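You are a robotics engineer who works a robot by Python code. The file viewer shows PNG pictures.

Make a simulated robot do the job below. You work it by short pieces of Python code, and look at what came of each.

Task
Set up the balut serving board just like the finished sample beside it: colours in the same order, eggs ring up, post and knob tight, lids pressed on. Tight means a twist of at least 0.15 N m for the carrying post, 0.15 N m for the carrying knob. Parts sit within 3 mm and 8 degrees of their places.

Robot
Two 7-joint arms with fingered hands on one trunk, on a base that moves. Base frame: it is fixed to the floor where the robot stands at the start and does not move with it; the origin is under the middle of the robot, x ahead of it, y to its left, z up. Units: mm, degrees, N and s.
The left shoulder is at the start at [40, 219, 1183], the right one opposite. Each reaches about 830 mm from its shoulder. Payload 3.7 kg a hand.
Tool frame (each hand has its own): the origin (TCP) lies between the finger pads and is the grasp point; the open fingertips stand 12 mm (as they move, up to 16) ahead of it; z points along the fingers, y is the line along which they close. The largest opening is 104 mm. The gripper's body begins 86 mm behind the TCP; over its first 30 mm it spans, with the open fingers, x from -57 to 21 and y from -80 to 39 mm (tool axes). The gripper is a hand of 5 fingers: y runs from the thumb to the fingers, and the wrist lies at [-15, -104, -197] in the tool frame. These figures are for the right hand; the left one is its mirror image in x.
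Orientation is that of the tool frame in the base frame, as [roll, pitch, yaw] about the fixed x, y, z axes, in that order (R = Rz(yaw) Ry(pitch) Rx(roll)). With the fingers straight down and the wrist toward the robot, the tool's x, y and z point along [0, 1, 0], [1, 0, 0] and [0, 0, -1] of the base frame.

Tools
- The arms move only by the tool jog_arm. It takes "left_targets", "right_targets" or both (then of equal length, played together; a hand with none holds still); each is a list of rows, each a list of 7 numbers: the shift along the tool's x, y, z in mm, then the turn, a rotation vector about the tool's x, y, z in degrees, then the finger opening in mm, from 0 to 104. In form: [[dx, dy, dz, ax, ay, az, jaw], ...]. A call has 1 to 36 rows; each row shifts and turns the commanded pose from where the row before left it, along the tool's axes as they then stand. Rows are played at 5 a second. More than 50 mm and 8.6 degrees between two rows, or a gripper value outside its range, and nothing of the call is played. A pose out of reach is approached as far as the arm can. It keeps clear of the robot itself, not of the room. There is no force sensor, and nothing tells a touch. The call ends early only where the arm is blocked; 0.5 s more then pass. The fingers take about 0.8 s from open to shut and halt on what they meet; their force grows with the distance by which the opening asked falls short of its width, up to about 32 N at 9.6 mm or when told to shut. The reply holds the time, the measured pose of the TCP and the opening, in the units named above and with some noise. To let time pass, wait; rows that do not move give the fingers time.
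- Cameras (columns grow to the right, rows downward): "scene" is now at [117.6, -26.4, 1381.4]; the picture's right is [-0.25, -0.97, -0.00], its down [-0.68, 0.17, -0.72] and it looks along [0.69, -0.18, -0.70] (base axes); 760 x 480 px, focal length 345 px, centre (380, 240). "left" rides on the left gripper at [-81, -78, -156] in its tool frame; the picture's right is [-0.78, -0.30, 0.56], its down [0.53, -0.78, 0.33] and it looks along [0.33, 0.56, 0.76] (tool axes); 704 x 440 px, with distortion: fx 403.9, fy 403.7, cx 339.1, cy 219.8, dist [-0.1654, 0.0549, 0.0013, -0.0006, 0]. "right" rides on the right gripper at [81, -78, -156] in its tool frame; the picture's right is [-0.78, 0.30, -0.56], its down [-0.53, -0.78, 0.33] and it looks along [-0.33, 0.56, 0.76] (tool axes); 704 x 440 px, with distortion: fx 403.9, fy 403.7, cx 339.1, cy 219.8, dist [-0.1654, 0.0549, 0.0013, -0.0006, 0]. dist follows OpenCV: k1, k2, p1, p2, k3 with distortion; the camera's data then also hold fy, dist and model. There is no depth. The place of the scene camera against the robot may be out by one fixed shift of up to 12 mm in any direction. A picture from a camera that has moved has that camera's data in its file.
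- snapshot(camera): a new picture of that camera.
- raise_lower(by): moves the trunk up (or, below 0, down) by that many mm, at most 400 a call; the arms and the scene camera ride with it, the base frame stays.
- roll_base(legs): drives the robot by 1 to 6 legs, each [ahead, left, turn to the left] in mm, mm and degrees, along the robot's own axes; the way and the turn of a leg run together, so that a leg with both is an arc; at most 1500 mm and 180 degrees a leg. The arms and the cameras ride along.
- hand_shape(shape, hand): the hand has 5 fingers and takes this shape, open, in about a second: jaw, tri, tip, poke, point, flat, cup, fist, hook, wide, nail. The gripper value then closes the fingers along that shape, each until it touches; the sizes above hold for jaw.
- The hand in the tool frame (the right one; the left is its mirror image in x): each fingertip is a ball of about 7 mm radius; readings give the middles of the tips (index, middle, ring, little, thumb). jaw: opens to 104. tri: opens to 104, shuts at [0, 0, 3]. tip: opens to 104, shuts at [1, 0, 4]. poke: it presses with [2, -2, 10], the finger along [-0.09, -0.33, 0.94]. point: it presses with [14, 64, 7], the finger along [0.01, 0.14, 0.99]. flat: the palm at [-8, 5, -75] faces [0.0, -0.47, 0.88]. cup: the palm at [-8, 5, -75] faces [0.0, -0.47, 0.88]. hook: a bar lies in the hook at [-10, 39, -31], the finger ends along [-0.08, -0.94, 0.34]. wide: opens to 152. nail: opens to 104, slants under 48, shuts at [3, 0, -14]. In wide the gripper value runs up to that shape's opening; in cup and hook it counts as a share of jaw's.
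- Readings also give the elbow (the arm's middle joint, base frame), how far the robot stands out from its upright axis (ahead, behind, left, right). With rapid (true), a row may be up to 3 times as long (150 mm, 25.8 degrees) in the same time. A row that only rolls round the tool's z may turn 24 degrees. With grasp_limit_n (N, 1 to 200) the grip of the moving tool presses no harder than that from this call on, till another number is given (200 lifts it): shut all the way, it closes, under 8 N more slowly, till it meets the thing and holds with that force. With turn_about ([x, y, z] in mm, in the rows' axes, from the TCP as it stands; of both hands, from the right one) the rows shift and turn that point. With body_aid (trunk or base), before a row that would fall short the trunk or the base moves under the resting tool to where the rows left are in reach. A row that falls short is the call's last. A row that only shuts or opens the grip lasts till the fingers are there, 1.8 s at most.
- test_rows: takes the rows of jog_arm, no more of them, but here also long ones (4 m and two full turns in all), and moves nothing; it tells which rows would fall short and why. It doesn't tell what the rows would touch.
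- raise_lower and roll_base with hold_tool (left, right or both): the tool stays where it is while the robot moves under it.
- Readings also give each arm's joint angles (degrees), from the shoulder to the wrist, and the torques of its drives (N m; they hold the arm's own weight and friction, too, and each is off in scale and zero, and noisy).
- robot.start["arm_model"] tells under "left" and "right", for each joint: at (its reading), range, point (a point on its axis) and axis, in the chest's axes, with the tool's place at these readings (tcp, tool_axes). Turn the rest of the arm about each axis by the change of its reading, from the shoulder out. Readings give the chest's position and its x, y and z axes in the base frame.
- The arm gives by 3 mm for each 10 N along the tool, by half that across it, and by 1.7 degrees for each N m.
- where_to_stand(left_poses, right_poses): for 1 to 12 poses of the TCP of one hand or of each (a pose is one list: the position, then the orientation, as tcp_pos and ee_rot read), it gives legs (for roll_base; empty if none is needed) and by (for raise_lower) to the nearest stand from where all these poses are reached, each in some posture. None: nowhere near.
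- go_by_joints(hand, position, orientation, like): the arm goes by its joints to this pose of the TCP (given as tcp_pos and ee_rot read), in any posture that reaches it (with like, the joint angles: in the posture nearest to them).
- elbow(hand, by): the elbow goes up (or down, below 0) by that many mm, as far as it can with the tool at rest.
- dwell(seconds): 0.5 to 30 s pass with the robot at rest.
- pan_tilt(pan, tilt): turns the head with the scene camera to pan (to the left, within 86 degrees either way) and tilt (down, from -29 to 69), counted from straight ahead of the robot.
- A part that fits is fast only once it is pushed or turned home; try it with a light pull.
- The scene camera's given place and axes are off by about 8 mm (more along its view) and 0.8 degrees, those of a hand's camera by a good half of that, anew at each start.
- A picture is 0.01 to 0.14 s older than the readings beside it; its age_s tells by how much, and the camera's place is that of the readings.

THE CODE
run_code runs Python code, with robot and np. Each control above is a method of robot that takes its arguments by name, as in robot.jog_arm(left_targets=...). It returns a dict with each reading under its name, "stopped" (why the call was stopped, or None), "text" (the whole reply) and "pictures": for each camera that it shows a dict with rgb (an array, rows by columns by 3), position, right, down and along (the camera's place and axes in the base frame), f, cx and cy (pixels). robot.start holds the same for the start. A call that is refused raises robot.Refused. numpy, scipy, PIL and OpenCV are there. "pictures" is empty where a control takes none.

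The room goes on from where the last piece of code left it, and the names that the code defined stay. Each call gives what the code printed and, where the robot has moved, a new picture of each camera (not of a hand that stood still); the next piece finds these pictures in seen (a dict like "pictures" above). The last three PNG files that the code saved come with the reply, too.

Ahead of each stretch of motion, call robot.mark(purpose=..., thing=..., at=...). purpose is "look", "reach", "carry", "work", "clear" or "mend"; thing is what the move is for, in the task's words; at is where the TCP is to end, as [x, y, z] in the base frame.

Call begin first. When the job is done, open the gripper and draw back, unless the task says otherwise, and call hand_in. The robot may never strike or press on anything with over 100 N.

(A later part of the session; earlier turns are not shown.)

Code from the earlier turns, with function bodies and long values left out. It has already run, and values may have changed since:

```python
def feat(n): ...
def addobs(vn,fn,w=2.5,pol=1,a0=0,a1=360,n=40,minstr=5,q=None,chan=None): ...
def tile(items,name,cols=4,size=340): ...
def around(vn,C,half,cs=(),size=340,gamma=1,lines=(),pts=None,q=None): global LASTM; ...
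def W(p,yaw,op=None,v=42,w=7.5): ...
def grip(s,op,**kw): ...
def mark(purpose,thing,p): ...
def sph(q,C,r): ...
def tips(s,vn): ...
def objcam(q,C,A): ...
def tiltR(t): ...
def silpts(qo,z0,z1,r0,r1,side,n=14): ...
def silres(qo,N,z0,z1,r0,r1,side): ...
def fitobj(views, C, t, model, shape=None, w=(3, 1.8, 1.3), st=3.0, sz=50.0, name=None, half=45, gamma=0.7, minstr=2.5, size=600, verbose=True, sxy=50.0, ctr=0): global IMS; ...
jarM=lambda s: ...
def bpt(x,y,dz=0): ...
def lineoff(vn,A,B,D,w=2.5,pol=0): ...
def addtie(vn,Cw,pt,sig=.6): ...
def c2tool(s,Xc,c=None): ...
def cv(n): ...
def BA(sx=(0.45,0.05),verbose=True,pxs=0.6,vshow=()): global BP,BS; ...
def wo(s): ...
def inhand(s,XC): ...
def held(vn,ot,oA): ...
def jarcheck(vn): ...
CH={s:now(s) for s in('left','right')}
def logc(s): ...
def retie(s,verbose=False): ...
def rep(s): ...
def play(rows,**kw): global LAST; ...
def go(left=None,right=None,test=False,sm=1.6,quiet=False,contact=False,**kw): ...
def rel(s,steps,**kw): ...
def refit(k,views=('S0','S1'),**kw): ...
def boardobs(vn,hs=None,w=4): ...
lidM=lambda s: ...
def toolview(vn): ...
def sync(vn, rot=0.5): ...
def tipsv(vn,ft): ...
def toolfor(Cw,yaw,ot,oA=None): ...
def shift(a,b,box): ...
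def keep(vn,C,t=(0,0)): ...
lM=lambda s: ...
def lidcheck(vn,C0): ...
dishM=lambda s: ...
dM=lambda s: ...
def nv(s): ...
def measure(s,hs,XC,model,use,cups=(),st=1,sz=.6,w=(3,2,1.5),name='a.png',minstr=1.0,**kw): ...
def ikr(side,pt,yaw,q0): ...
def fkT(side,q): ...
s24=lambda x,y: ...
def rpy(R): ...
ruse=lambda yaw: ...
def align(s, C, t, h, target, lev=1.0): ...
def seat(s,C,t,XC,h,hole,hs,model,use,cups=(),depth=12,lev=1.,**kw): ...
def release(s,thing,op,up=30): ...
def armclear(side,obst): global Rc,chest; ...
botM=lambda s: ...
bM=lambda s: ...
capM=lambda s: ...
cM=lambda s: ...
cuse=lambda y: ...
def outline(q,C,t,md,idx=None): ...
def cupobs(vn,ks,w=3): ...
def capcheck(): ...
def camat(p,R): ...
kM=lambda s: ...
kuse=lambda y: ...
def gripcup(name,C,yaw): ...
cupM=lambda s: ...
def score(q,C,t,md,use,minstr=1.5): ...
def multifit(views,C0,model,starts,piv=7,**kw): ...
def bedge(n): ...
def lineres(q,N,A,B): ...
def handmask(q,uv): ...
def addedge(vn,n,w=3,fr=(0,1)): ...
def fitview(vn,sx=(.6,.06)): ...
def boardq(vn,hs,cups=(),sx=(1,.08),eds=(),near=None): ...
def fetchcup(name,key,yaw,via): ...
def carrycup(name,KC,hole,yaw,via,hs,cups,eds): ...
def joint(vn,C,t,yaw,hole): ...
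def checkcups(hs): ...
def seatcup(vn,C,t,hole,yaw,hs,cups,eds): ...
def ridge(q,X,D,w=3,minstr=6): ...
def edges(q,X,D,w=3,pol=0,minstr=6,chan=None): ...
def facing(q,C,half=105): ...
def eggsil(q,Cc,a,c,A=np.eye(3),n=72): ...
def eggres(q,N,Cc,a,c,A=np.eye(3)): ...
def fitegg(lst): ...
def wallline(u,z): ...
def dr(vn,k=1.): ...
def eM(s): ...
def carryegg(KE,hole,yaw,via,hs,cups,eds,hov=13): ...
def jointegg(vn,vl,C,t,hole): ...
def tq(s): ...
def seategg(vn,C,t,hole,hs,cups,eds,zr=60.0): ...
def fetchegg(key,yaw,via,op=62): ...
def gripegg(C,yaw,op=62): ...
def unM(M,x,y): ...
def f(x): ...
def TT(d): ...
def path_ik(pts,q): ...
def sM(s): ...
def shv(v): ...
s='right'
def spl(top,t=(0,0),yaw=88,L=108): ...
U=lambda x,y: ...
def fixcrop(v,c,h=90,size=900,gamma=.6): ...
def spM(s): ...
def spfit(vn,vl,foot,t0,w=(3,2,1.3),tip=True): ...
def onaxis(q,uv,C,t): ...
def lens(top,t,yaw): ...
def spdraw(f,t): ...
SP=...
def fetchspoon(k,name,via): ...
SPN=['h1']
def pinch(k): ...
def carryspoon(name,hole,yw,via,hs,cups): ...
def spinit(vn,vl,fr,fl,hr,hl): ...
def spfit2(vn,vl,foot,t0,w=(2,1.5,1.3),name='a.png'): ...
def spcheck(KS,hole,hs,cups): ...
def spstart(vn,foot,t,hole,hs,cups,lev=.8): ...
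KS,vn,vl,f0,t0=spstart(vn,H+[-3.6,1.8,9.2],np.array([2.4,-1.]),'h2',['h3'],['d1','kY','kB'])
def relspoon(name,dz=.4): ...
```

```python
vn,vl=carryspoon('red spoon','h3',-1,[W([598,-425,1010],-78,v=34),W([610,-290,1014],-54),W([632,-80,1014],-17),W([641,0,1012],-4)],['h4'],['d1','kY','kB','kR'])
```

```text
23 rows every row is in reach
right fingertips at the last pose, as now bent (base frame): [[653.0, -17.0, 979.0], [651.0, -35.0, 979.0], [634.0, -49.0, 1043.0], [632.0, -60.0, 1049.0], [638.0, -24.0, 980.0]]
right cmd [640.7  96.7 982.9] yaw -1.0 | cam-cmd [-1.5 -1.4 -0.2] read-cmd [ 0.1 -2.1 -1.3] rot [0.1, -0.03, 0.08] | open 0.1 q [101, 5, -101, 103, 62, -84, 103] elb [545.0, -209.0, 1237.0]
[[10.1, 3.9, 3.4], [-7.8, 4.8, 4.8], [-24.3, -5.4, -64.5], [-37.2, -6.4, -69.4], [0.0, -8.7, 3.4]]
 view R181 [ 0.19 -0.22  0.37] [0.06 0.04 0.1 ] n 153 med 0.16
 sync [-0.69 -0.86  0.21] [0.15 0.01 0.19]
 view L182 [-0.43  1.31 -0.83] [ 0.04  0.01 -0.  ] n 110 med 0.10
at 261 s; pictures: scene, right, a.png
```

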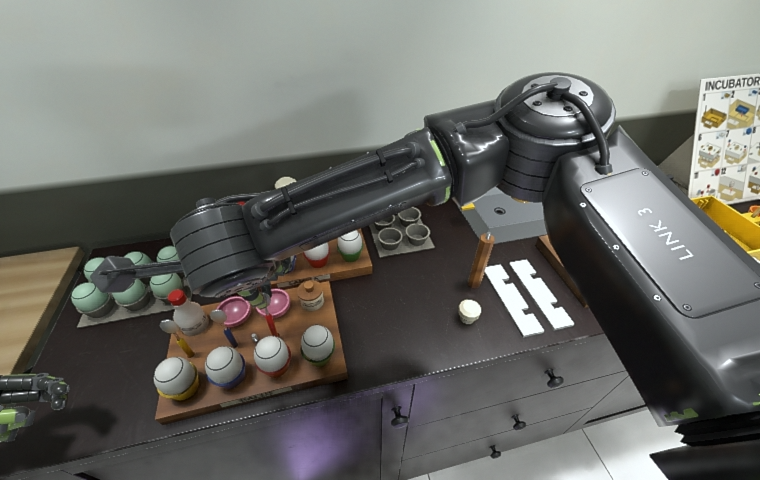

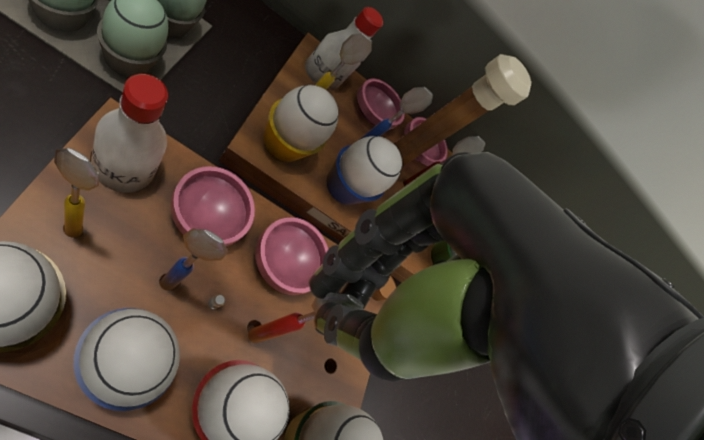

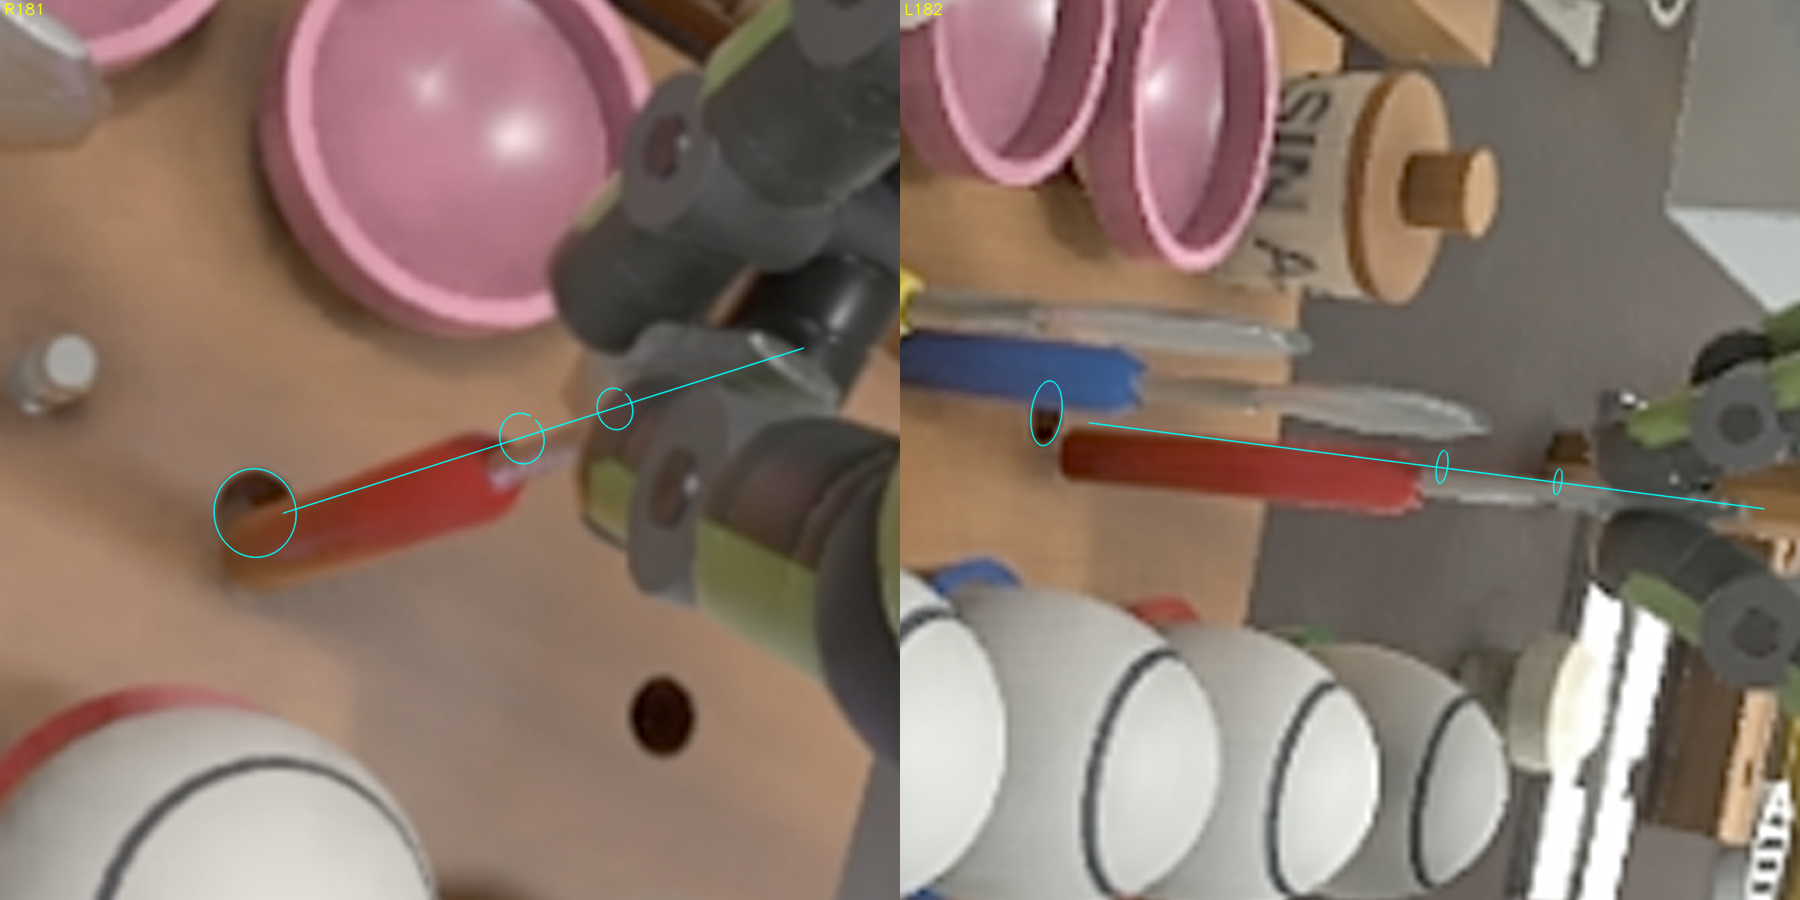

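```python
H=feat('h3')[0]
foot,t0=spinit(vn,vl,(258,555),(172,455),(500,472),(520,487)); print(foot-H,t0)
foot,t=spfit(vn,vl,foot,t0,w=(2,1.5,1.3)); print('foot-hole',foot-H)
f2,t2=spfit2(vn,vl,foot,t,name=None); print(f2-H)
def spview(vn,f2,t2,hole):
    H=feat(hole)[0]
    im=around(vn,H+[0,0,15],18,size=640,gamma=.6).astype(float); im=np.clip((im-im.mean((0,1)))*3+128,0,255).astype(np.uint8)
    im2=around(vn,H+[0,0,15],18,[feat(hole),(f2,4.2)],size=640,gamma=.6)
    top=f2+tiltR(t2)@[0,0,111.4]; print('top in tool',CH[s][1].T@(top-CH[s][0]))
    tile([im,im2,around(vn,top-[0,0,24],28,size=640,gamma=.6,lines=lens(top,t2,0)+spdraw(f2,t2))],'b.png',3,640)
spview(vn,foot,t,'h3')
```

```text
(array([634.1,  96.1, 880.9]), [0.1, 0.1]) (array([636.5,  95.6, 942. ]), [0.2, 0.2])
[-6.5 -0.6  6. ] [ 2.2 -0.5]
 C [634.    97.37 880.84] lean [ 2.7  -1.55] shape [] sd [0.12 0.2  0.21 0.15 0.38] n 126 med 0.10
foot-hole [-6.7  0.7  6. ]
 C [634.12  97.77 881.01] lean [ 2.33 -1.9 ] shape [] sd [0.28 0.48 0.27 0.52 0.83] n 77 med 0.13
[-6.5  1.   6.1]
top in tool [-1.5 -0.7 -9. ]
at 261 s; pictures: a.png, b.png
```

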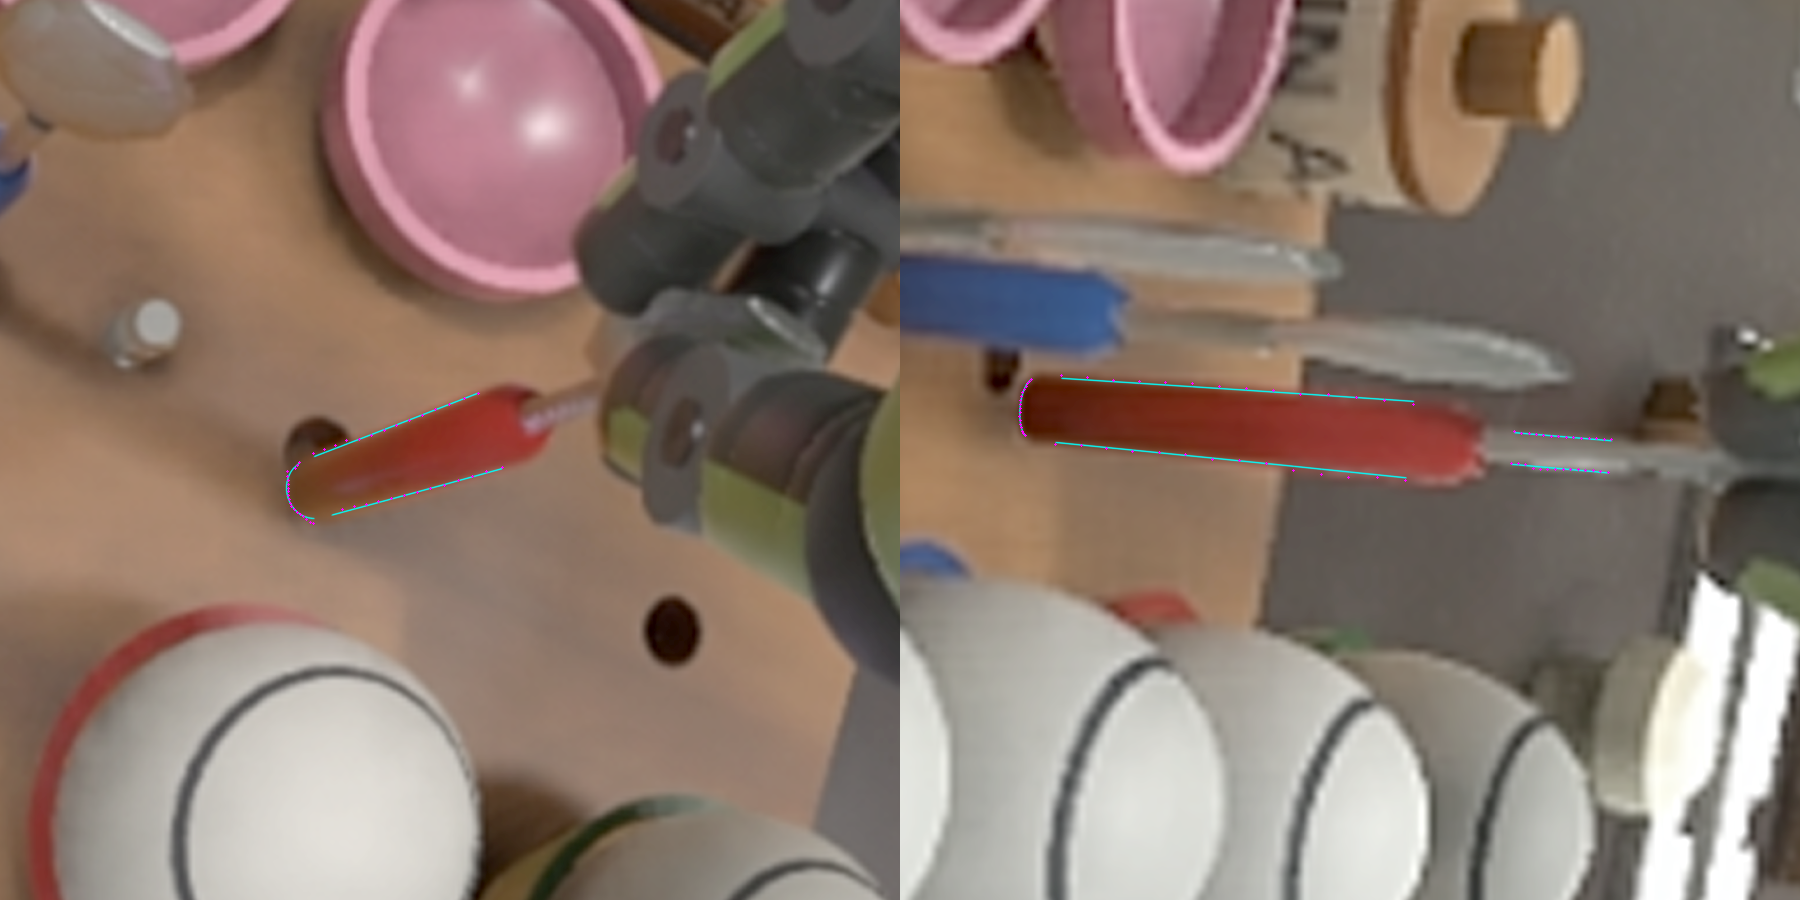

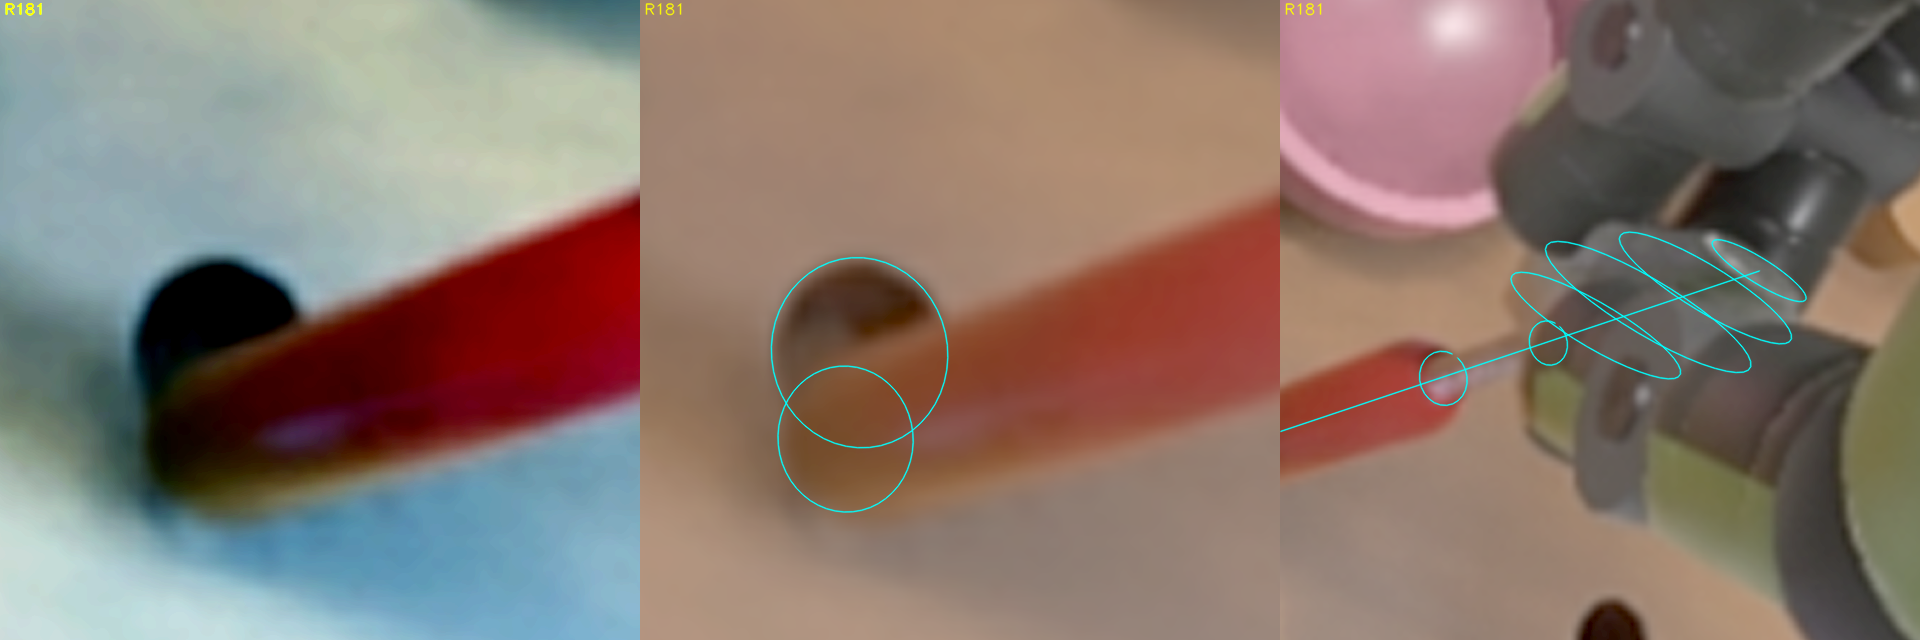

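```python
def spstart(vn,foot,t,hole,hs,cups,lev=.85):
    s='right'; H=feat(hole)[0]; KS=keep(vn,foot,t); p,R=align(s,foot,t,0,H,lev)
    go(right=[W(p+[0,0,4.5],R,v=3.5,w=1.6),W(p+[0,0,-3.5],R,v=3)],sm=1,contact=True)
    return (KS,)+spcheck(KS,hole,hs,cups)
KS,vn,vl,f0,t0=spstart(vn,H+[-6.7,.5,6.],np.array([2.7,-1.4]),'h3',['h4'],['d1','kY','kB','kR'])
```

```text
right cmd [642.6  97.5 973.8] yaw -0.9 | cam-cmd [-1.1 -0.5  0.6] read-cmd [-0.1 -0.1 -0.2] rot [-0.26, -0.22, 0.08] | open 0.1 q [101, 4, -103, 103, 59, -85, 104] elb [542.0, -198.0, 1238.0]
 view R183 [ 0.68  0.05 -0.28] [0.08 0.01 0.05] n 132 med 0.13
 view L184 [-0.3   1.24 -0.84] [ 0.04  0.02 -0.01] n 103 med 0.08
exp [ 0.6 -0.1 -3.2] [0.2 0. ]
at 263 s; pictures: scene, right, a.png
```

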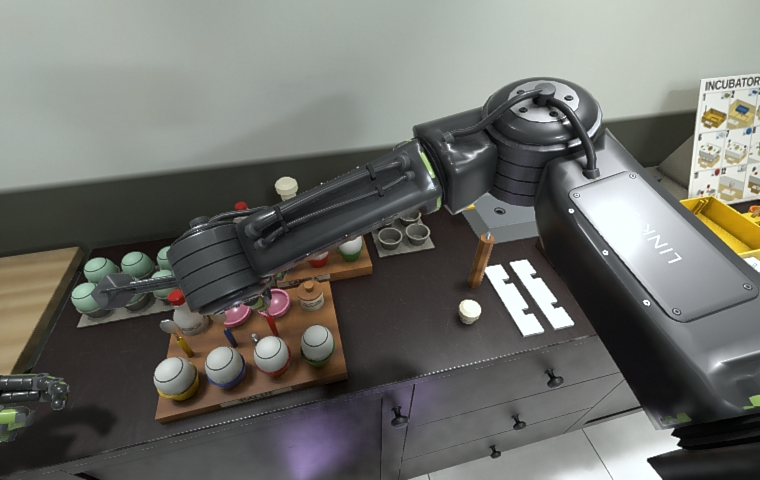

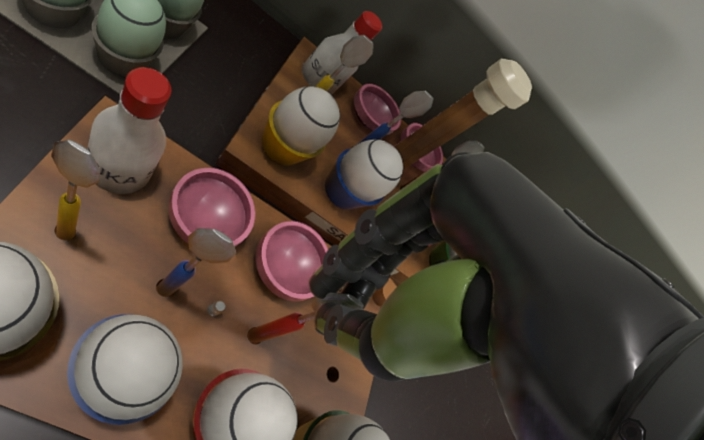

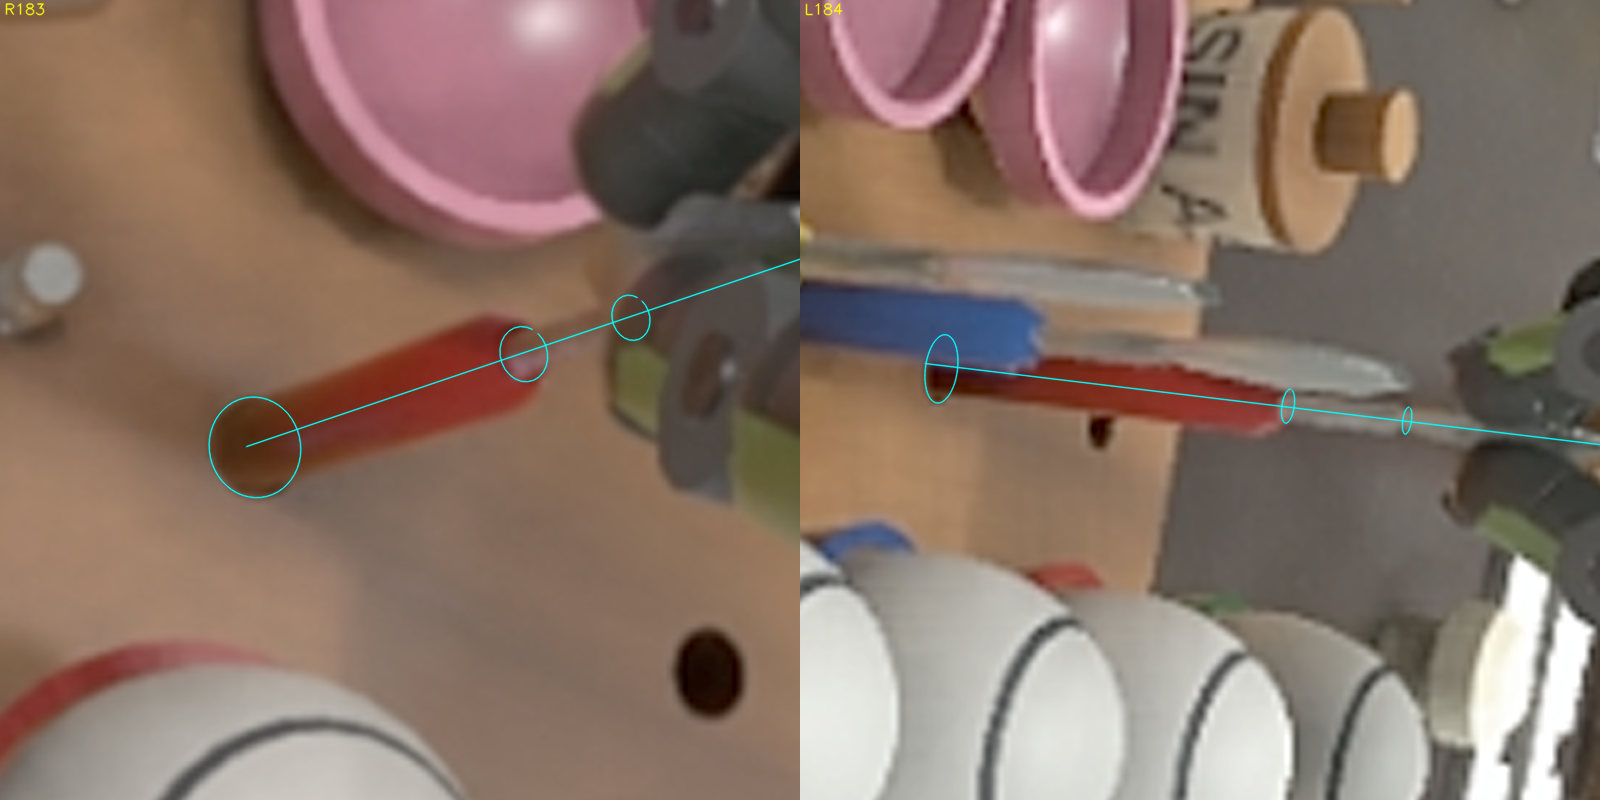

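```python
rel(s,[([-.3,0,-11.1],None,None,4)],sm=1,contact=True)
vn,vl,f0,t0=spcheck(KS,'h3',['h4'],['d1','kY','kB','kR'])
```

```text
right cmd [642.3  97.5 962.7] yaw -0.9 | cam-cmd [1.6 0.2 0.6] read-cmd [ 1.  -0.1  1.8] rot [-0.14, -0.43, 0.04] | open 0.1 q [100, 3, -104, 103, 58, -85, 105] elb [543.0, -199.0, 1229.0]
 view R185 [-1.32 -1.29  0.26] [0.04 0.06 0.05] n 120 med 0.14
 view L186 [-0.23  1.34 -0.85] [ 0.04  0.01 -0.01] n 104 med 0.09
exp [  1.2  -0.8 -13.8] [ 0. -0.]
at 264 s; pictures: scene, right, a.png
```

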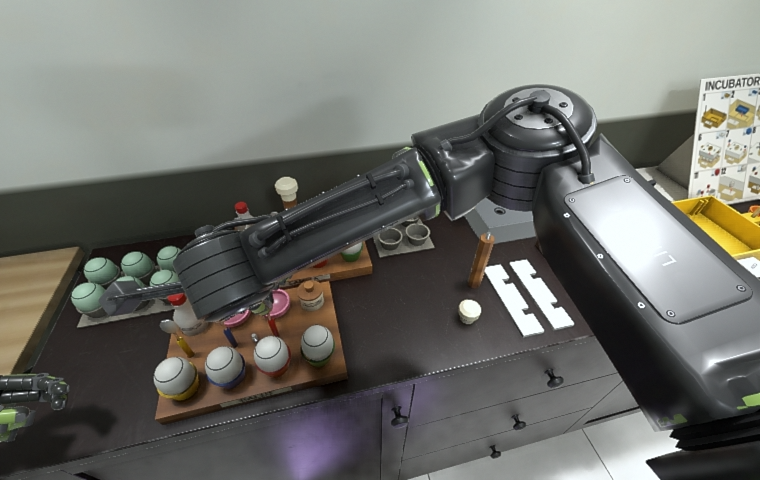

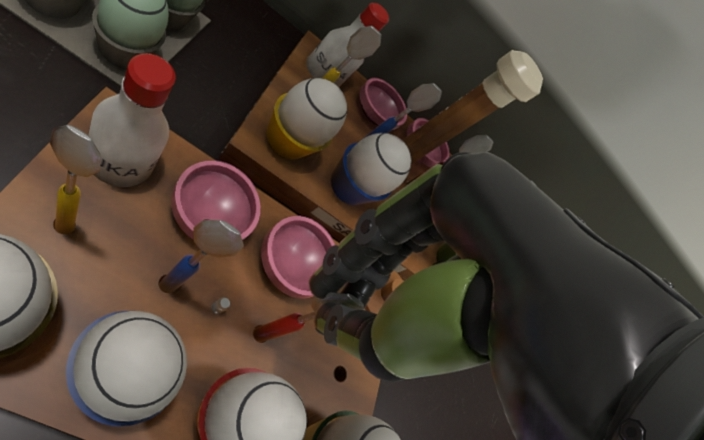

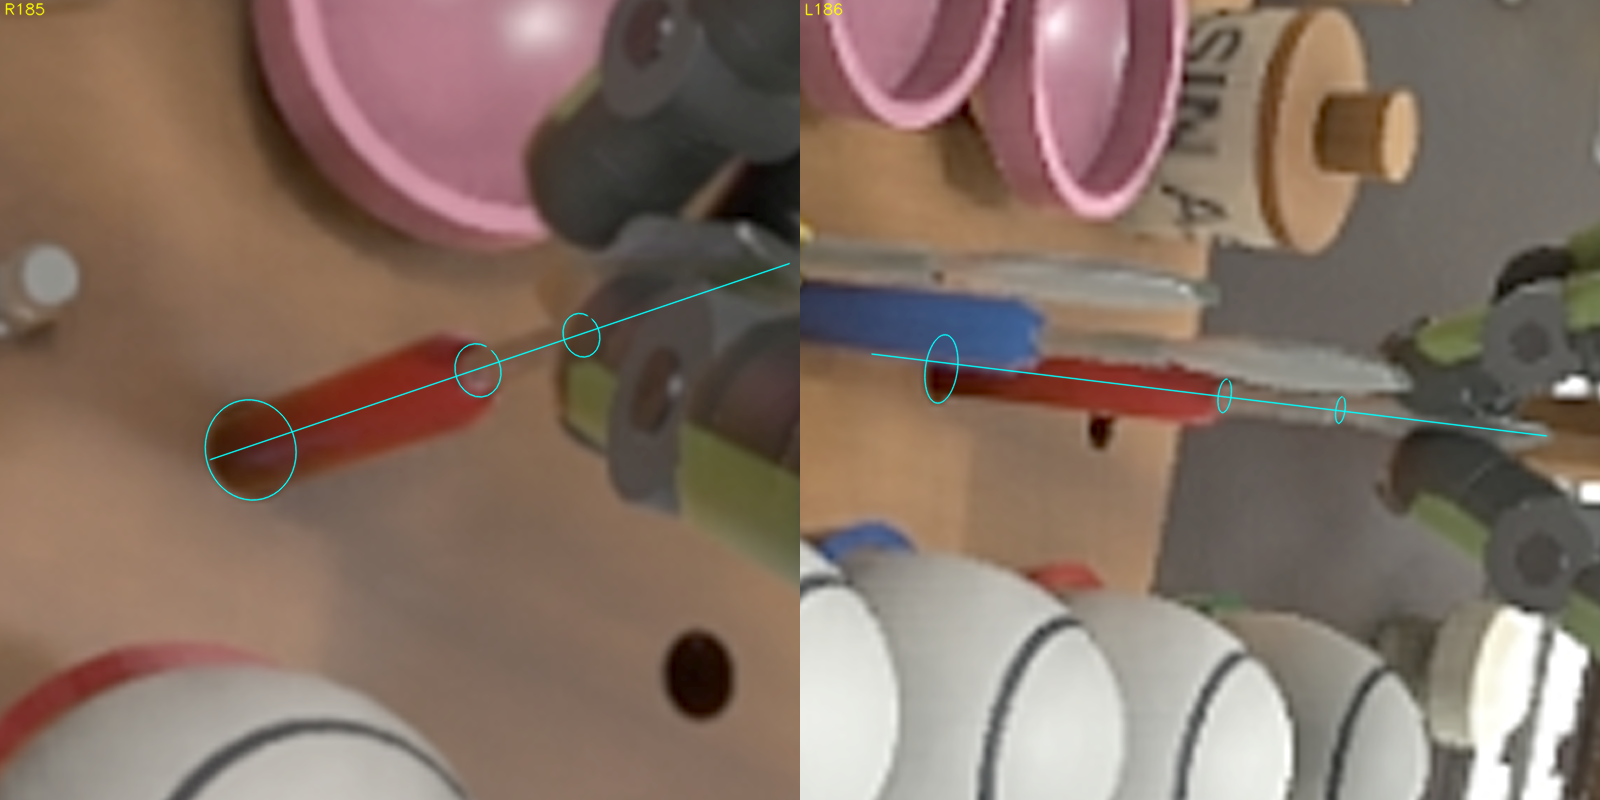

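```python
SPN.append('h3'); SP['G']=SP['G']+[.3,-.3,-1.]
relspoon('red spoon',0)
vn,vl=fetchspoon('G','green spoon',[W([636,30,1014],-8),W([622,-130,1018],-33),W([620,-300,1017],-62)])
```

```text
20 rows every row is in reach
right fingertips at the last pose, as now bent (base frame): [[538.0, -616.0, 949.0], [521.0, -612.0, 949.0], [511.0, -582.0, 1009.0], [500.0, -578.0, 1015.0], [538.0, -574.0, 950.0]]
right cmd [ 636.  -483.4  952.1] yaw -92.0 | cam-cmd [-1.3 -0.5  2.1] read-cmd [-1.9 -1.   1.8] rot [-0.14, -0.18, -0.05] | open 24.1 q [103, 70, -112, 98, 61, -98, 120] elb [356.0, -489.0, 1206.0]
 view L188 [ 0.82  1.3  -0.95] [ 0.04 -0.02  0.04] n 99 med 0.10
at 270 s; pictures: scene, right, a.png
```

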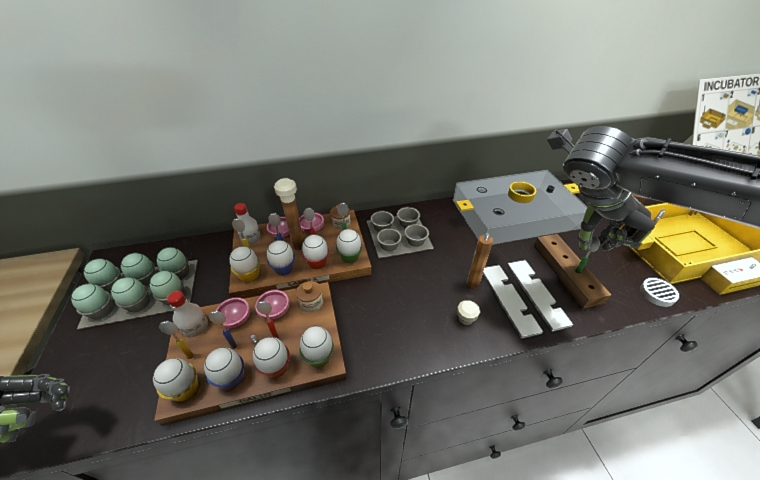

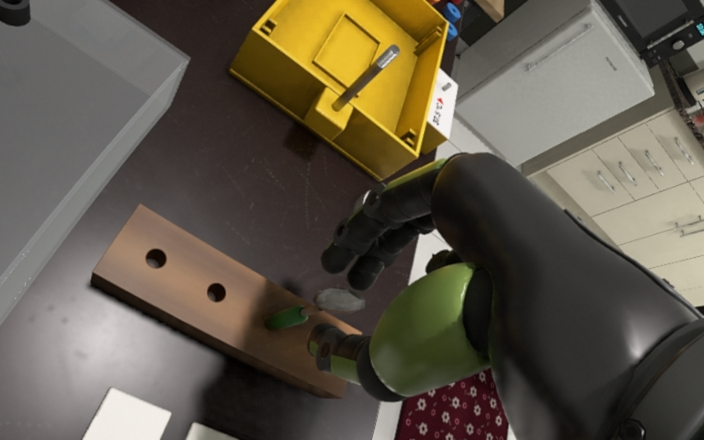

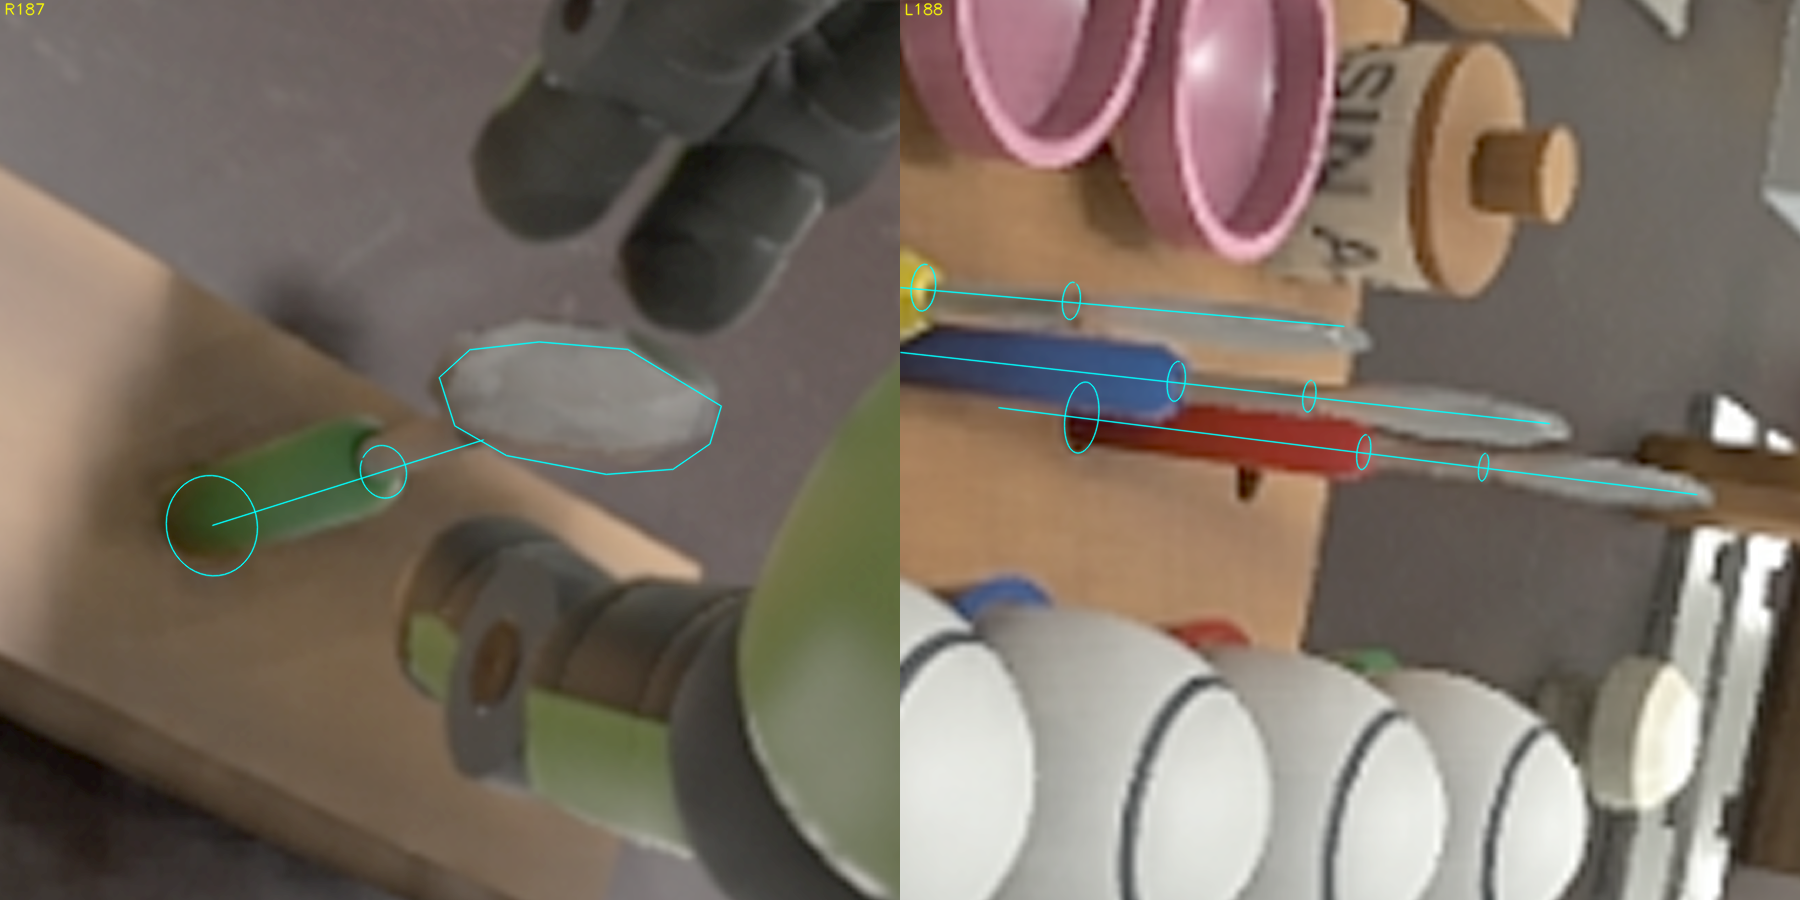

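```python
rel(s,[([1.5,-.9,0],None,20,3)],sm=1); SP['G']=SP['G']+[1.5,-.9,1]
vn=pinch('G')
```

```text
right cmd [ 637.5 -484.3  952.1] yaw -92.0 | cam-cmd [0.6 0.7 0.7] read-cmd [-0.9 -0.6  1.5] rot [-0.16, -0.17, 0.04] | open 20.9 q [103, 70, -112, 97, 61, -98, 119] elb [360.0, -492.0, 1205.0]
right opening 1.2 tips [[8.2, 5.3, 3.5], [-9.0, 5.3, 4.3], [-0.7, -10.6, 2.5]]
at 273 s; pictures: scene, right, a.png
```

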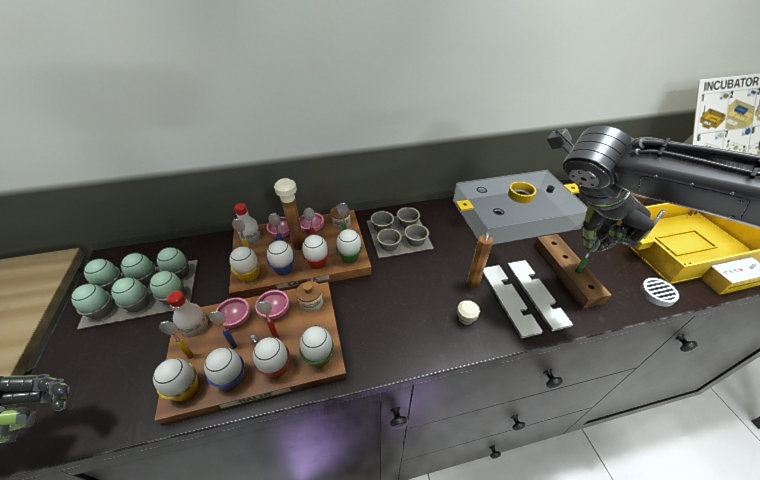

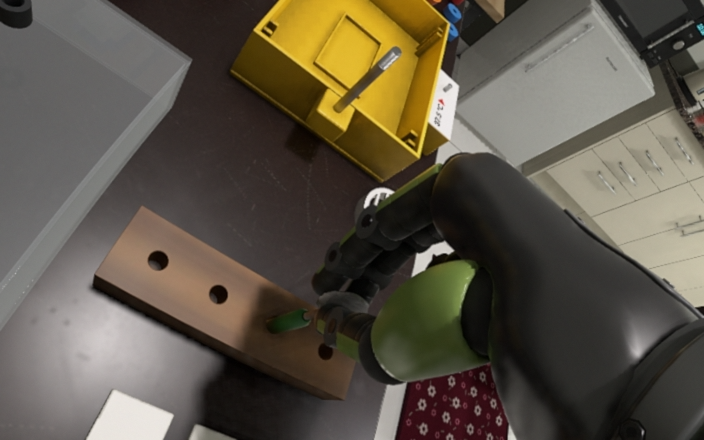

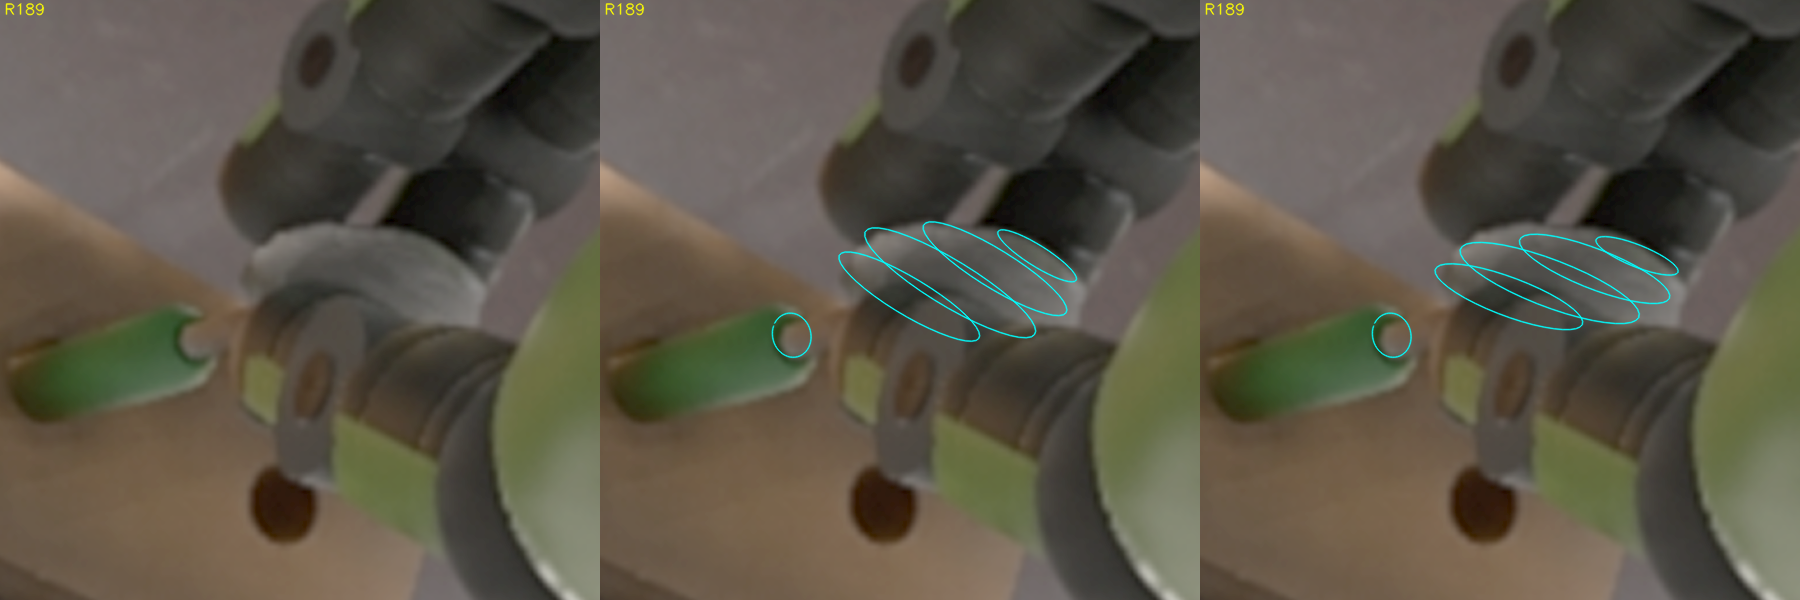

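```python
vn,vl=carryspoon('green spoon','h4',0,[W([632,-425,1010],-78,v=34),W([618,-290,1014],-52),W([636,-80,1013],-12)],[],['d1','kY','kB','kR'])
```

```text
22 rows every row is in reach
right fingertips at the last pose, as now bent (base frame): [[641.0, -83.0, 979.0], [638.0, -100.0, 979.0], [623.0, -113.0, 1043.0], [620.0, -124.0, 1049.0], [625.0, -88.0, 981.0]]
right cmd [640.5  30.8 982.9] yaw 0.0 | cam-cmd [0.  2.1 1. ] read-cmd [-0.3  0.7  0.1] rot [-0.16, 0.09, -0.12] | open 0.5 q [102, 17, -102, 113, 59, -83, 101] elb [532.0, -274.0, 1240.0]
[[8.2, 5.3, 3.5], [-9.0, 5.3, 4.3], [-24.6, -4.6, -66.6], [-37.3, -5.7, -70.8], [0.4, -9.2, 1.9]]
 view R190 [ 0.05 -1.99 -0.43] [-0.04  0.03  0.06] n 75 med 0.13
 sync [0.68 0.56 0.69] [-0.21  0.11 -0.06]
 view L191 [ 0.24  1.6  -1.16] [ 0.06 -0.    0.01] n 103 med 0.09
at 279 s; pictures: scene, right, a.png
```

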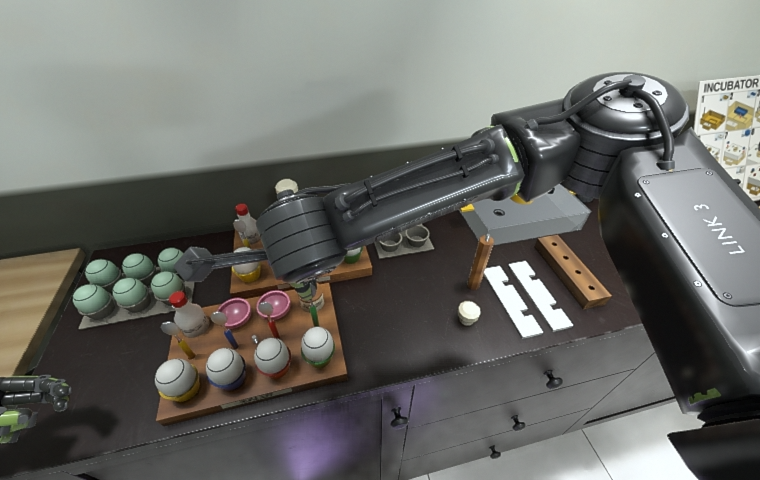

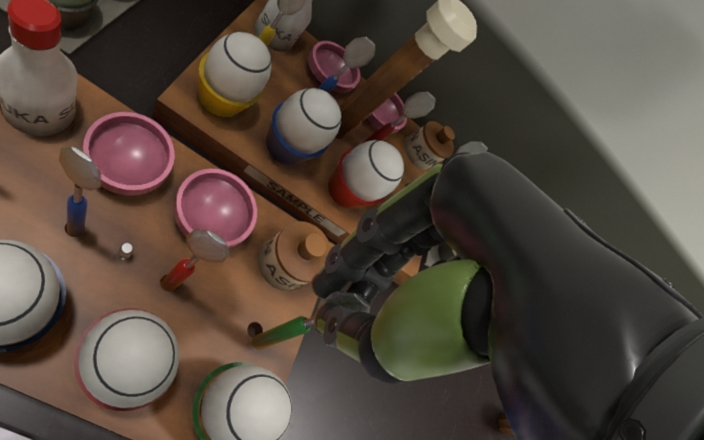

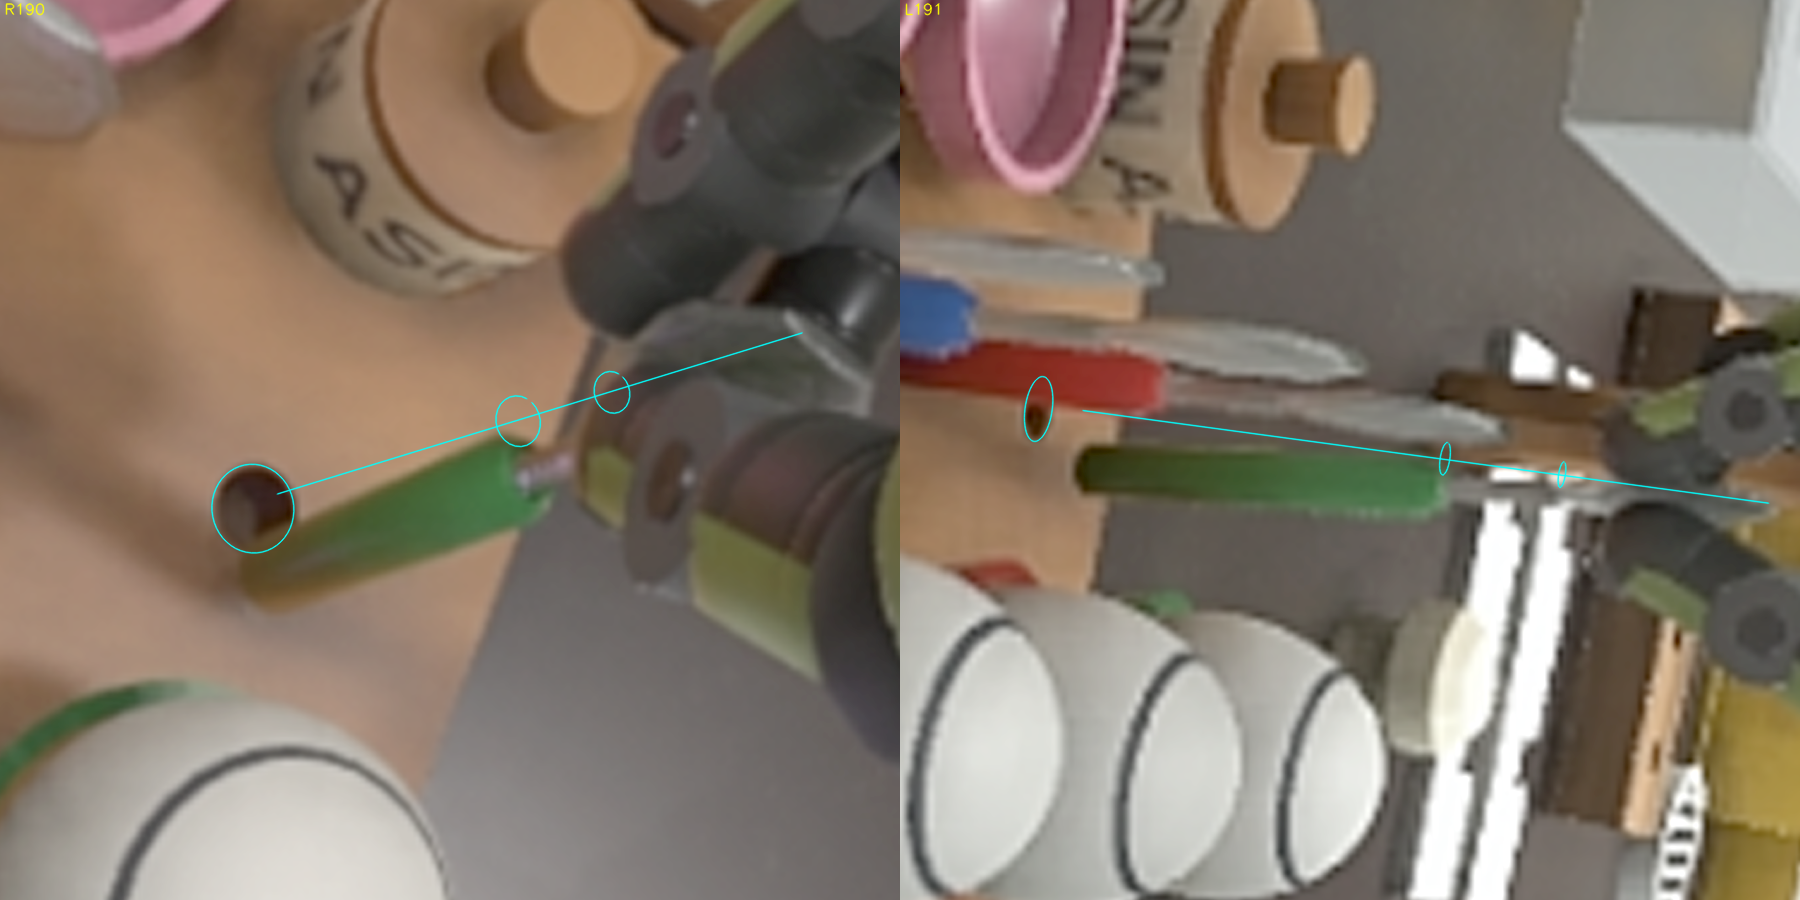

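```python
H=feat('h4')[0]
for w_ in(2.5,1.5): addobs(vn,'h4',w_,1,a0=-60,a1=190,n=24); fitview(vn,(1,.08))
sync(vn)
foot,t0=spinit(vn,vl,(276,574),(187,470),(528,477),(546,489)); print(foot-H,t0)
foot,t=spfit(vn,vl,foot,t0,w=(2,1.5,1.3)); print('foot-hole',foot-H)
f2,t2=spfit2(vn,vl,foot,t,name=None); print(f2-H)
spview(vn,foot,t,'h4')
```

```text
view R190 [ 0.12 -1.87 -0.66] [-0.02  0.03  0.01] n 99 med 0.15
 view R190 [ 0.12 -1.87 -0.65] [-0.02  0.03  0.01] n 98 med 0.15
 sync [-0.01  0.11 -0.26] [-0.08  0.06 -0.08]
(array([631.5,  28. , 884.6]), [0.2, 0.2]) (array([636.5,  28.3, 945.5]), [0.2, 0.2])
[-9.  -2.8  9.7] [4.6 0.3]
 C [631.3   28.6  884.02] lean [5.   0.01] shape [] sd [0.13 0.19 0.24 0.18 0.37] n 124 med 0.18
foot-hole [-9.2 -2.2  9.1]
 C [631.49  28.27 883.9 ] lean [4.55 0.64] shape [] sd [0.32 0.51 0.28 0.64 0.86] n 74 med 0.18
[-9.  -2.5  9. ]
top in tool [ -2.9  -0.2 -11.7]
at 279 s; pictures: a.png, b.png
```

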